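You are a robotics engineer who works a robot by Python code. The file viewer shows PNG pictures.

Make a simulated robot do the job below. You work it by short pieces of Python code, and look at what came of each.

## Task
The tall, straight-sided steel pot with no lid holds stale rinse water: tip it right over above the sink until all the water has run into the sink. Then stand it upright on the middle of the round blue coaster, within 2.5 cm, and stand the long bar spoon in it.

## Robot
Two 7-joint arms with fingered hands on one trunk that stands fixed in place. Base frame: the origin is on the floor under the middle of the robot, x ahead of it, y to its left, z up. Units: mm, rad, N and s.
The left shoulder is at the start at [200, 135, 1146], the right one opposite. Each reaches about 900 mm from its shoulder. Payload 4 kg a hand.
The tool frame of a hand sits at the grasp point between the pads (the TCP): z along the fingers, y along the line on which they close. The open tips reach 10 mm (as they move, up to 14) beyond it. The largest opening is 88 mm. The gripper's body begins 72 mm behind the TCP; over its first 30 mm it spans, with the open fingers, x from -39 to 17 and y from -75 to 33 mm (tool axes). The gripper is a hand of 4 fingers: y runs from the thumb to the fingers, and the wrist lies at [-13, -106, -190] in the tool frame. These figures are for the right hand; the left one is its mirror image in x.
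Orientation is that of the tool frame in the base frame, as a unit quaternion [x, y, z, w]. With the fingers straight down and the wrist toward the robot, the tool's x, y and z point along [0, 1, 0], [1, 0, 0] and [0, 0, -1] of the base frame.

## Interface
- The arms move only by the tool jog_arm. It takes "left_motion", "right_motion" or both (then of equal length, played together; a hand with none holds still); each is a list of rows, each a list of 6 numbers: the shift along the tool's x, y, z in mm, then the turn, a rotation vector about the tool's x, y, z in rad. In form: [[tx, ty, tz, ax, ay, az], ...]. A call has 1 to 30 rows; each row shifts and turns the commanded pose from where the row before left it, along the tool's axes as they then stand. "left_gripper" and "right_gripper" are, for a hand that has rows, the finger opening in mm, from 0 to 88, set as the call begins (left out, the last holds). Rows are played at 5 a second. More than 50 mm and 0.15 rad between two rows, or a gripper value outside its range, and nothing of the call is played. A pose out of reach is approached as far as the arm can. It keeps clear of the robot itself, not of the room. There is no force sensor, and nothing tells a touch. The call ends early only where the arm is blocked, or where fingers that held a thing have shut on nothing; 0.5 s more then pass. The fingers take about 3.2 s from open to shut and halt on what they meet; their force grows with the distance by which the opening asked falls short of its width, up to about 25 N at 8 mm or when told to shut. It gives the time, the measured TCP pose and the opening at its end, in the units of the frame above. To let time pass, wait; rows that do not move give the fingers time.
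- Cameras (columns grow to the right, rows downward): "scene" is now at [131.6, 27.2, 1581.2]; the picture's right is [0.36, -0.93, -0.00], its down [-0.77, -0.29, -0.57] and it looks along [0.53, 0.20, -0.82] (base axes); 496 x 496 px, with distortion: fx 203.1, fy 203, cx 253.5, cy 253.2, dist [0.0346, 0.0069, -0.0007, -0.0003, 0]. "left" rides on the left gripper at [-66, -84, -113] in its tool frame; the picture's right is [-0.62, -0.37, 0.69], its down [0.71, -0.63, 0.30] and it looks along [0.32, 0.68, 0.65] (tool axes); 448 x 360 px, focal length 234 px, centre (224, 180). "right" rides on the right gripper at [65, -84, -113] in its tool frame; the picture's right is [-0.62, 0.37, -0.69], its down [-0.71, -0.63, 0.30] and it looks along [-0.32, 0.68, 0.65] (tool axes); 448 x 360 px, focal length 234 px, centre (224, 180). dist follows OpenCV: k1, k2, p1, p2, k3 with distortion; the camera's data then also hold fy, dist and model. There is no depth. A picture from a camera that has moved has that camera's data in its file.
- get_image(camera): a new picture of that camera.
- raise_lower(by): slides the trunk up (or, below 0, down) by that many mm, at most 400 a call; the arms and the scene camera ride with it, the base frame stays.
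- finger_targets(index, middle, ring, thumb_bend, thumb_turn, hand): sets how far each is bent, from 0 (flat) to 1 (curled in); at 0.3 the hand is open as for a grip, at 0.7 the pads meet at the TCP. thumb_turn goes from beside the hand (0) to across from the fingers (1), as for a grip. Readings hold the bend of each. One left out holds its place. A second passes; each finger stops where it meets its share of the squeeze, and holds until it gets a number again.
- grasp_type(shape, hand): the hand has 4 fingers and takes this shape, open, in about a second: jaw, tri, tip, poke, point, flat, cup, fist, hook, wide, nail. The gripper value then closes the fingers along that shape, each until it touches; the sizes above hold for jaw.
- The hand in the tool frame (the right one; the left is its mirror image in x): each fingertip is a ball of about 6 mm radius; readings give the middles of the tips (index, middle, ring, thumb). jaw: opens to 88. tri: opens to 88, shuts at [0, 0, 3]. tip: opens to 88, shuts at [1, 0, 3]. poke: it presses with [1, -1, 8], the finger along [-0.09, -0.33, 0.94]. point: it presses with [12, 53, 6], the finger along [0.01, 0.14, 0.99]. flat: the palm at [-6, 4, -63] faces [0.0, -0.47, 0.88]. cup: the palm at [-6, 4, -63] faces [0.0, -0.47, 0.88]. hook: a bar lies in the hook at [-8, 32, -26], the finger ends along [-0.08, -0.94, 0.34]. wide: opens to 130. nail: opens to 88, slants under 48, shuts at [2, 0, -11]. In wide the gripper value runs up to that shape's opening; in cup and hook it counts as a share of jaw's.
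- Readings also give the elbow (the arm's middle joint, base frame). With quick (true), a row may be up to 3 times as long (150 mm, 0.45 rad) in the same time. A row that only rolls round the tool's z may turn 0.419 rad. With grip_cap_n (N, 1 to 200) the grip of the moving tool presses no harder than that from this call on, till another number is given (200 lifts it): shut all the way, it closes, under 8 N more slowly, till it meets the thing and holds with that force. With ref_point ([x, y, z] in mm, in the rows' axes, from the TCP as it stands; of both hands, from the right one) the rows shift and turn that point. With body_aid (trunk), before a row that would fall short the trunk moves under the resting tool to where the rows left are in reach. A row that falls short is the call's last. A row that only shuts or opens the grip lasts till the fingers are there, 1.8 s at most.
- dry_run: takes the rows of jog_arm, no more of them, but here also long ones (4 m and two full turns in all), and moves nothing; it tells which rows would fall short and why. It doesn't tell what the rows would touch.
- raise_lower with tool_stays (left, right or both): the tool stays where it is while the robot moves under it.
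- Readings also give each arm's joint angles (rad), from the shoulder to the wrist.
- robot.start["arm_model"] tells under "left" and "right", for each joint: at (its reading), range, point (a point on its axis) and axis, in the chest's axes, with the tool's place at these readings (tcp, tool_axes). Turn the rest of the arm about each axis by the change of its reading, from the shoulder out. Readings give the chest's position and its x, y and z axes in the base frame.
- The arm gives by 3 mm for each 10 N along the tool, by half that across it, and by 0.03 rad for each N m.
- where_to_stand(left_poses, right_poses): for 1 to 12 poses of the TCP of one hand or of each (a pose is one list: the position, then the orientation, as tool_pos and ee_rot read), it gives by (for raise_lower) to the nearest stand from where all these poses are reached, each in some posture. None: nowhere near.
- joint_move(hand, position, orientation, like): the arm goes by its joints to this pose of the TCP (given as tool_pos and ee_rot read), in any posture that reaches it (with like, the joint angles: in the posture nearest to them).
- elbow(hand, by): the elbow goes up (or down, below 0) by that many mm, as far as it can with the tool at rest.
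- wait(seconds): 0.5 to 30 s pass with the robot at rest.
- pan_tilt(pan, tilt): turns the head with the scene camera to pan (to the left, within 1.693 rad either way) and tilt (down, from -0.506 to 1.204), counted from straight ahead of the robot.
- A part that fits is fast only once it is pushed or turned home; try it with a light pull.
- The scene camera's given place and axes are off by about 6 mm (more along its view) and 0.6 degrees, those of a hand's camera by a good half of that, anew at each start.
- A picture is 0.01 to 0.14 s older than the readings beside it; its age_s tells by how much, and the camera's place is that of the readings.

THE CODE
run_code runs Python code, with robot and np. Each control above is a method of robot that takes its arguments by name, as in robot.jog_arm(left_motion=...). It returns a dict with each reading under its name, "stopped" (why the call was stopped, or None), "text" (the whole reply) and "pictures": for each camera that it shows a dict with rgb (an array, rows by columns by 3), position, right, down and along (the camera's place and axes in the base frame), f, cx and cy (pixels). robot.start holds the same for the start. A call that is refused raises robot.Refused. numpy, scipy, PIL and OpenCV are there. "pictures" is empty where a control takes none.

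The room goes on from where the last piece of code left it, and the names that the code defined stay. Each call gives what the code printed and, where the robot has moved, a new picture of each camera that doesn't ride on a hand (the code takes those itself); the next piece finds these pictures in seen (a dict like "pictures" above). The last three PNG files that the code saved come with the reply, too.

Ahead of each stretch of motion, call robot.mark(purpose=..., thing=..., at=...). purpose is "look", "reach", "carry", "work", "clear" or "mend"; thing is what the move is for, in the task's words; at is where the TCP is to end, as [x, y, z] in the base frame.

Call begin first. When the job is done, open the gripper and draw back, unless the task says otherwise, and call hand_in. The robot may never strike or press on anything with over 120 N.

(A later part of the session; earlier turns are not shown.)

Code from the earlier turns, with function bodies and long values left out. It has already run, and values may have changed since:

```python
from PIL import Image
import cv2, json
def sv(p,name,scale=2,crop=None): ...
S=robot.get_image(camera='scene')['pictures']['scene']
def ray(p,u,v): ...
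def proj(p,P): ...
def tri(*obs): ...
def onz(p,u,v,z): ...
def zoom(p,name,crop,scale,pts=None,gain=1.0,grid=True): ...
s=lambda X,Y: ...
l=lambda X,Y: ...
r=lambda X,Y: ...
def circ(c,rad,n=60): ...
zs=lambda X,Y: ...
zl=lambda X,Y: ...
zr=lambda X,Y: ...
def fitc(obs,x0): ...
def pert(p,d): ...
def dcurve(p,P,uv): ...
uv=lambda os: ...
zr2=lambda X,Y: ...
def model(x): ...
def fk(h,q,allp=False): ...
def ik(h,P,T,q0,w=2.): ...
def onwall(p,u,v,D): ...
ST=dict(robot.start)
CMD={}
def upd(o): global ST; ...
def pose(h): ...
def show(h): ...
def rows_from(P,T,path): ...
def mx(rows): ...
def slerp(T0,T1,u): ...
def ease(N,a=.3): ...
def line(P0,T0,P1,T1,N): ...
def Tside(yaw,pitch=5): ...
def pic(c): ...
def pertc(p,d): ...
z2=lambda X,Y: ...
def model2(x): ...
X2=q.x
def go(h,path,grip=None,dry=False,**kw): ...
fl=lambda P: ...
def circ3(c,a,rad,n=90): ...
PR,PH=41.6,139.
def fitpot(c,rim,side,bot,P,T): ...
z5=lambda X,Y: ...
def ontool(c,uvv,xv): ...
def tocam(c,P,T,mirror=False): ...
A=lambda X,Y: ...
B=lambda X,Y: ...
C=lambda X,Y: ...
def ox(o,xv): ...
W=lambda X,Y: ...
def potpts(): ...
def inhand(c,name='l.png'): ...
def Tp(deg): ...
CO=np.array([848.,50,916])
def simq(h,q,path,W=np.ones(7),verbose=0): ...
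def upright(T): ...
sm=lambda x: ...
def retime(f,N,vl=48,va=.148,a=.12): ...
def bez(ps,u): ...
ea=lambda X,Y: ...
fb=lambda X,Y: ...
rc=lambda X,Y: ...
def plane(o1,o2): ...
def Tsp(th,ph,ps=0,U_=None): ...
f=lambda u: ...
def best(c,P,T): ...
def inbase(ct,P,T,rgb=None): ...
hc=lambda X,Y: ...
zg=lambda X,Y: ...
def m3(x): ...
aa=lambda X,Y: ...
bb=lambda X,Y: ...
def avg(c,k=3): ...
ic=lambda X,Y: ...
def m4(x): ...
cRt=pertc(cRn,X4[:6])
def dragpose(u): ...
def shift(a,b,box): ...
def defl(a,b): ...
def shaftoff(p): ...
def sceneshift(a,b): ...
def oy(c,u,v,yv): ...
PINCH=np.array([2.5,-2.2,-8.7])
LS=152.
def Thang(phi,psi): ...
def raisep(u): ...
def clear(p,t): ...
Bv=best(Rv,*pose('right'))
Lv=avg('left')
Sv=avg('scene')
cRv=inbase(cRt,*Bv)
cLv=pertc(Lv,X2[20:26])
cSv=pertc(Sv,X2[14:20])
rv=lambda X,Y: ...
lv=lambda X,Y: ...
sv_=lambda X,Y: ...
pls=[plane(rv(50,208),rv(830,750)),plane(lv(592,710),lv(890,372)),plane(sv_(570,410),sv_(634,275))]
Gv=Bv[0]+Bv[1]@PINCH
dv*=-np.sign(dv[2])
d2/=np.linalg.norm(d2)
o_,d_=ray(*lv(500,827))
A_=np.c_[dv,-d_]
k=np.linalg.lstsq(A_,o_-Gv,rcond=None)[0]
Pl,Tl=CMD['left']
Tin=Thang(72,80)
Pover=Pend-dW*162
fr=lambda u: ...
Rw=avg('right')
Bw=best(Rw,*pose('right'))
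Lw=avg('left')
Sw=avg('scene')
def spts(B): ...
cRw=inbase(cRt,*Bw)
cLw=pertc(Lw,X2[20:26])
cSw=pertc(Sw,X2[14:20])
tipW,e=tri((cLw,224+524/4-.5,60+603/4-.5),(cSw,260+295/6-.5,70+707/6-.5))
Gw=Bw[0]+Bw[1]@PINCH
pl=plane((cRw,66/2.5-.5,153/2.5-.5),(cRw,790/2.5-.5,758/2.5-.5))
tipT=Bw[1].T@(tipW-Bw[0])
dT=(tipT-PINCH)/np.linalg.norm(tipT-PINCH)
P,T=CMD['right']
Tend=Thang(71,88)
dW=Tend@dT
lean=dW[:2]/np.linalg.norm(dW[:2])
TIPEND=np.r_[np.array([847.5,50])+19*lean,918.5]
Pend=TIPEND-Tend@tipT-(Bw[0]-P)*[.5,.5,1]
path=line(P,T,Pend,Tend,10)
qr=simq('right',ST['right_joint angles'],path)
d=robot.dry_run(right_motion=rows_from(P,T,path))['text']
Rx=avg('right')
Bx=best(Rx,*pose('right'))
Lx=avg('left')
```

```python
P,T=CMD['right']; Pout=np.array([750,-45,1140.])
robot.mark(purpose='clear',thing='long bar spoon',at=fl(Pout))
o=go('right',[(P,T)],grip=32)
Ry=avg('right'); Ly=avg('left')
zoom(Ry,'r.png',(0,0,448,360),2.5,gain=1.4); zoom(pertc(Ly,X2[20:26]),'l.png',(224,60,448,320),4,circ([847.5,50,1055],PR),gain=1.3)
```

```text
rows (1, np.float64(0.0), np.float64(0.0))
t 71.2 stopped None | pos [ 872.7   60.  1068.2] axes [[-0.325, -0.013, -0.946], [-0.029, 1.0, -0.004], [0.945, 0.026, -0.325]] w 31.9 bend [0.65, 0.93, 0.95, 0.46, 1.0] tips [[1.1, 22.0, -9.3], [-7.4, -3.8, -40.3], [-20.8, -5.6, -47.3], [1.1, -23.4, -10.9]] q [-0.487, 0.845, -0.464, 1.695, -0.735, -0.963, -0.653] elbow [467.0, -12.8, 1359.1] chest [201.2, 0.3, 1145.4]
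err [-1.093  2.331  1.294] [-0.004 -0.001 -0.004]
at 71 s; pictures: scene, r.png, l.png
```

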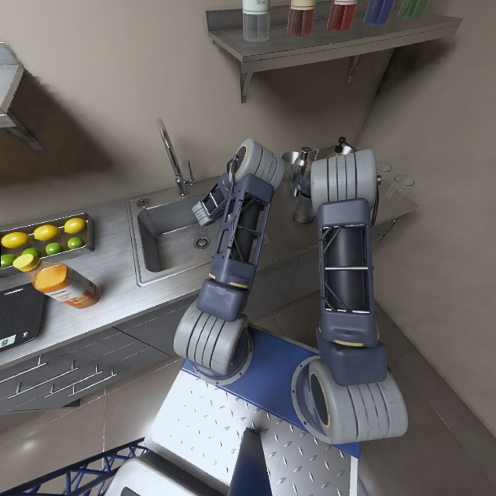

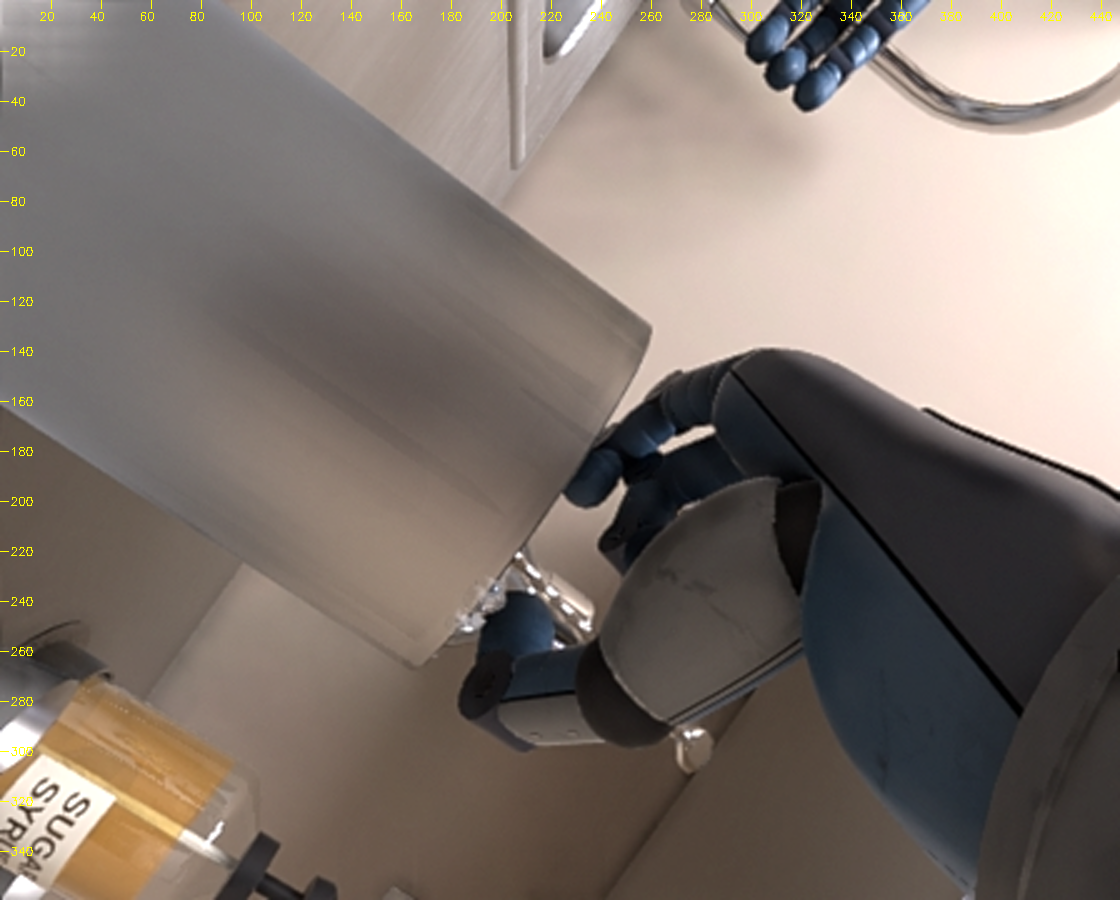

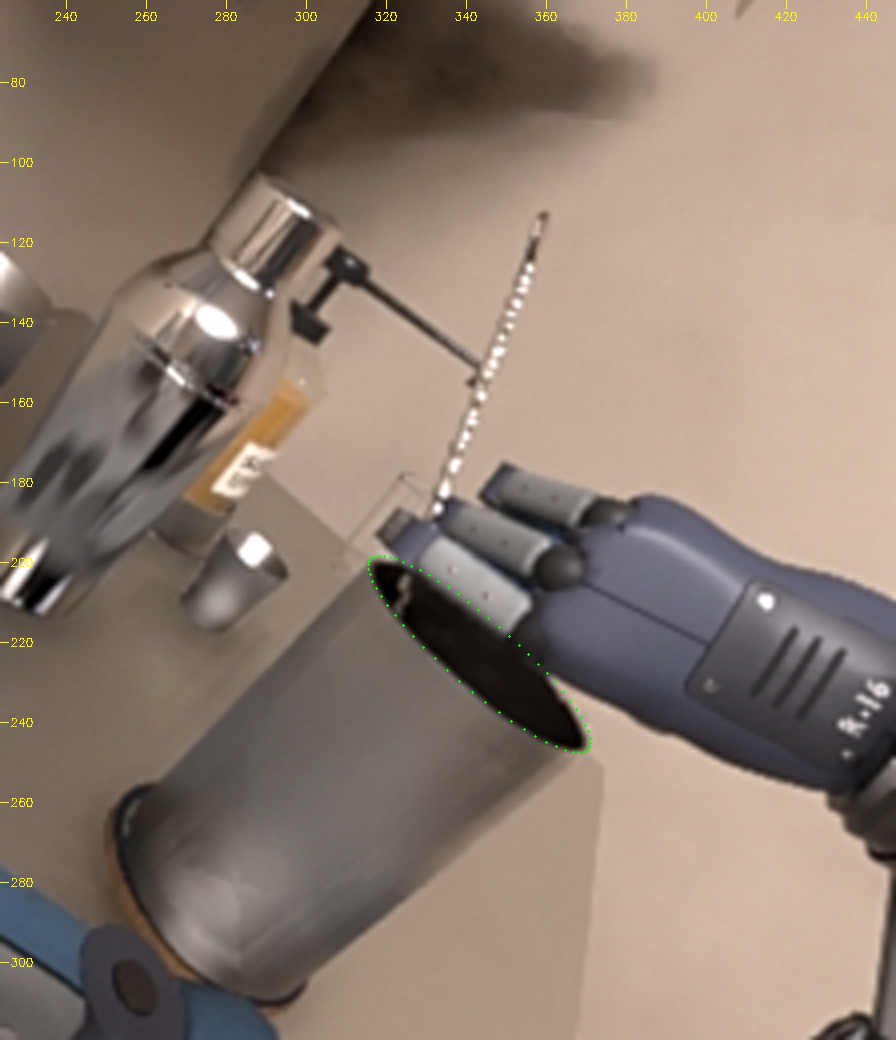

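```python
P,T=CMD['right']; Tout=Thang(66,80)
path=[(bez([P,P+[-75,0,55],Pout],u),slerp(T,Tout,u)) for u in ease(8)]
d=robot.dry_run(right_motion=rows_from(P,T,path))['text']; assert 'every row is in reach' in d
o=go('right',path,grip=88)
Rz_=avg('right'); Lz=avg('left'); Sz=avg('scene')
zoom(Sz,'s.png',(240,110,430,250),6,gain=1.5); zoom(pertc(Lz,X2[20:26]),'l.png',(170,80,448,330),4,np.r_[circ([847.5,50,1055],PR),circ(CO,48)],gain=1.3); zoom(Rz_,'r.png',(0,0,448,360),2.5,gain=1.4)
```

```text
rows (8, np.float64(31.1), np.float64(0.026))
t 73.2 stopped None | pos [ 749.2  -45.4 1142.4] axes [[-0.402, 0.04, -0.915], [0.104, 0.995, -0.002], [0.91, -0.095, -0.404]] w 82.4 bend [0.31, 0.93, 0.95, 0.3, 0.97] tips [[1.1, 48.5, 1.7], [-7.4, -3.8, -40.3], [-20.8, -5.6, -47.3], [0.2, -50.0, 1.2]] q [-0.482, 0.391, -0.56, 2.194, -0.874, -0.92, -0.679] elbow [354.4, -74.5, 1464.7] chest [201.0, 0.2, 1145.4]
err [-0.8 -0.4  2.4] [-0.002 -0.002  0.003]
at 73 s; pictures: scene, s.png, l.png, r.png
```

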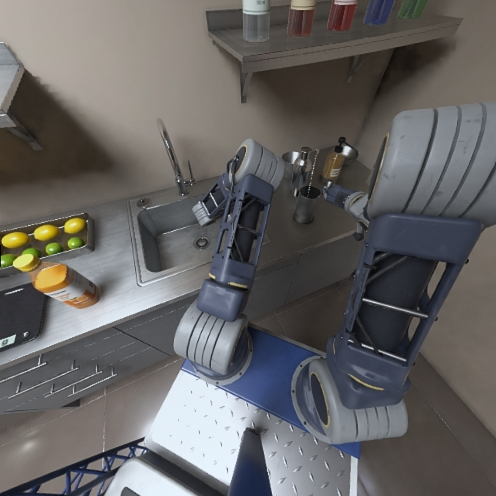

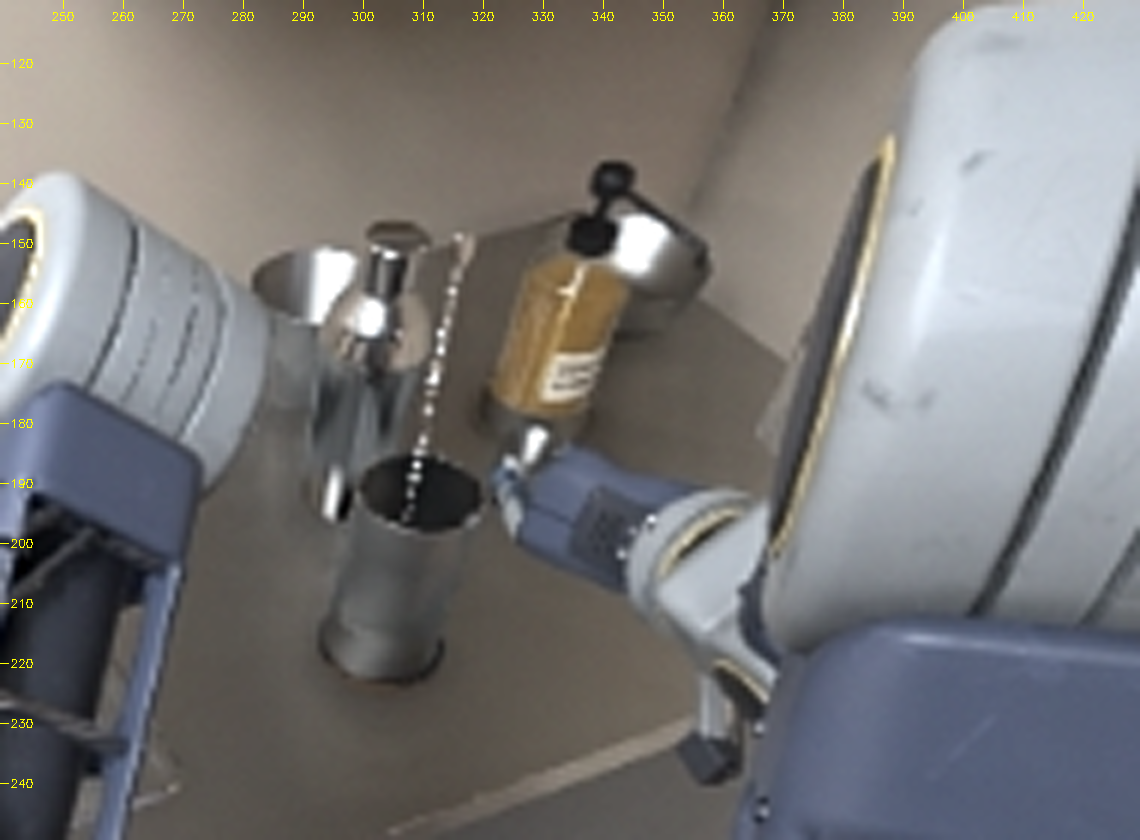

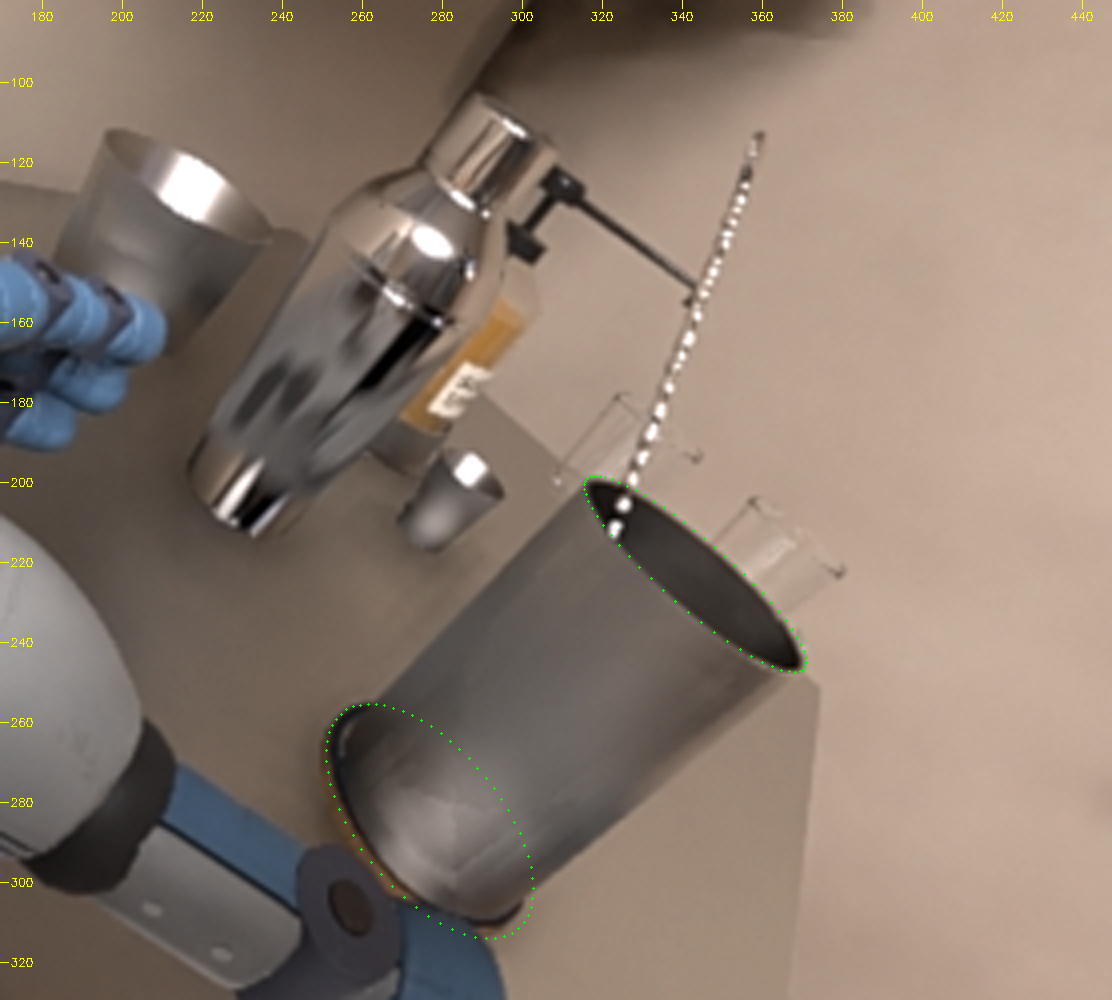

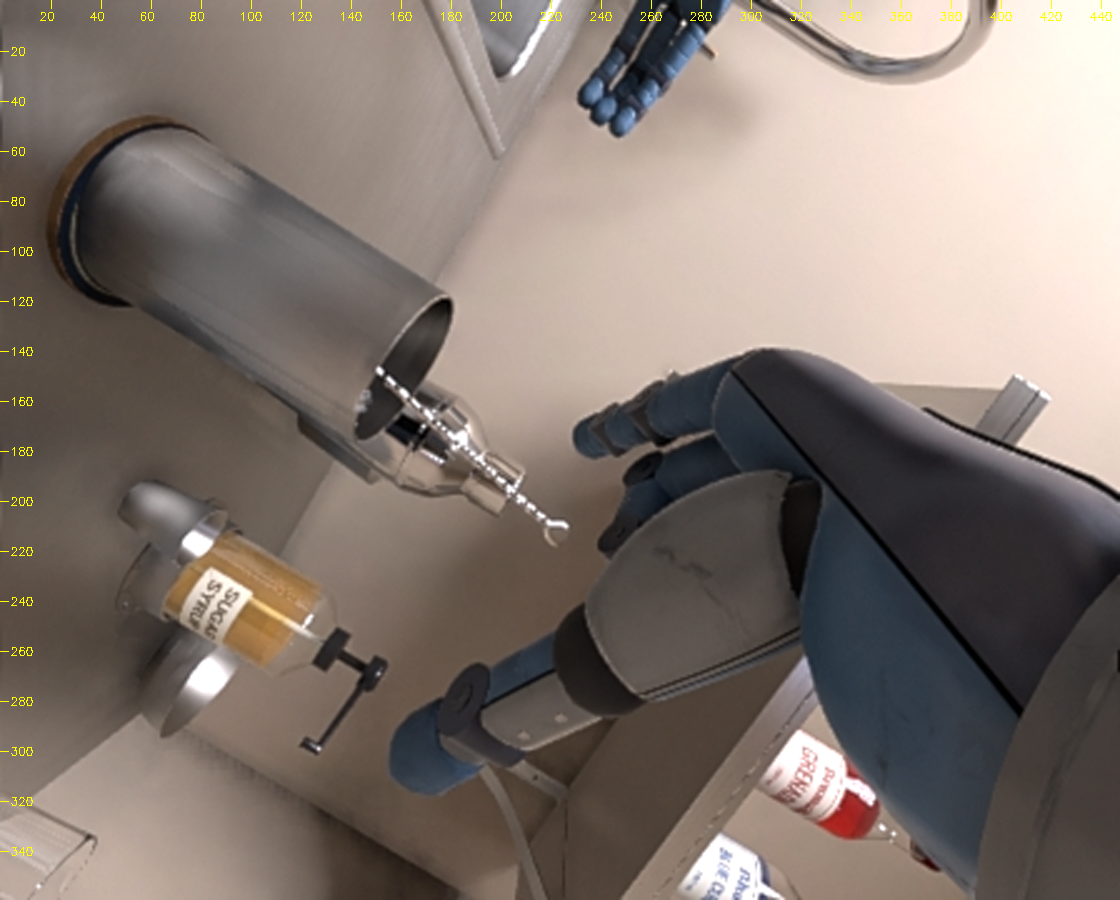

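```python
Bz=best(Rz_,*pose('right')); cRz=inbase(cRt,*Bz); cLz=pertc(Lz,X2[20:26])
topS,e=tri((cRz,566/2.5-.5,542/2.5-.5),(cLz,170+761/4-.5,80+131/4-.5))
p1=plane((cRz,380/2.5-.5,371/2.5-.5),(cRz,543/2.5-.5,520/2.5-.5)); p2=plane((cLz,170+615/4-.5,80+530/4-.5),(cLz,170+746/4-.5,80+178/4-.5))
dv=np.cross(p1[1],p2[1]); dv/=np.linalg.norm(dv); dv*=-np.sign(dv[2])
print('top',topS,e,'lean',np.degrees(np.arccos(-dv[2])),'tip',topS+285*dv)
Image.fromarray(cv2.resize(np.clip(1.3*np.vstack([S['rgb'][120:310,110:380],Sz['rgb'][120:310,110:380]]).astype(float),0,255).astype(np.uint8),None,fx=3.2,fy=3.2,interpolation=cv2.INTER_CUBIC)).save('a.png')
```

```text
top [ 941.24    74.186 1175.586] [0.8, 0.8] lean 28.361483430179607 tip [808.264  48.766 924.795]
at 73 s; pictures: a.png
```

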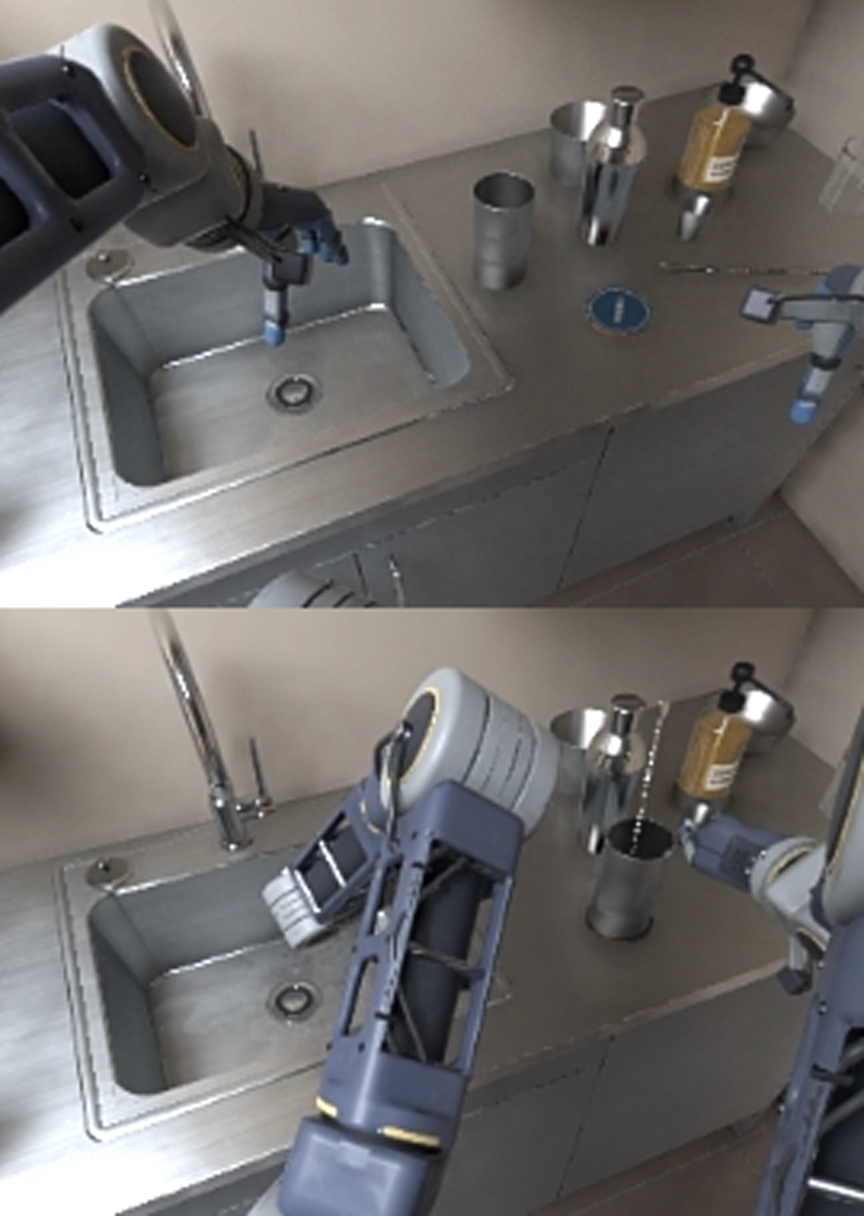

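```python
topW,e=tri((cRw,836/2.5-.5,803/2.5-.5),(cSw,260+442/6-.5,70+130/6-.5)); print(topW,e,np.linalg.norm(topW-tipW))
topX,e=tri((inbase(cRt,*Bx),828/2.5-.5,812/2.5-.5),(pertc(Lx,X2[20:26]),224+694/4-.5,60+198/4-.5)); print(topX,e,np.linalg.norm(topX-(Bx[0]+Bx[1]@tipT)),Bx[0]+Bx[1]@tipT)
A_=np.array([p1[1],p2[1],[0,0,1]]); 
for z in (1055,950,919):
    w=np.linalg.solve(A_,[p1[0]@p1[1],p2[0]@p2[1],z]); print(w,np.linalg.norm(w[:2]-[847.5,51]),np.linalg.norm(w-topS))
```

```text
[ 906.995   69.331 1357.618] [0.1, 0.1] 287.3476610390023
[ 902.051   63.412 1197.481] [0.2, 0.2] 287.04002677714743 [830.198  46.85  920.073]
[ 876.362   62.152 1055.   ] 30.94141395353755 137.45906741588004
[820.688  51.509 950.   ] 26.817004829949873 256.78031972259555
[804.251  48.367 919.   ] 43.329318287005 292.0086949004486
at 73 s; pictures: none, as the robot has not moved
```

Request:
hand_in()

```text
Handed in.
```

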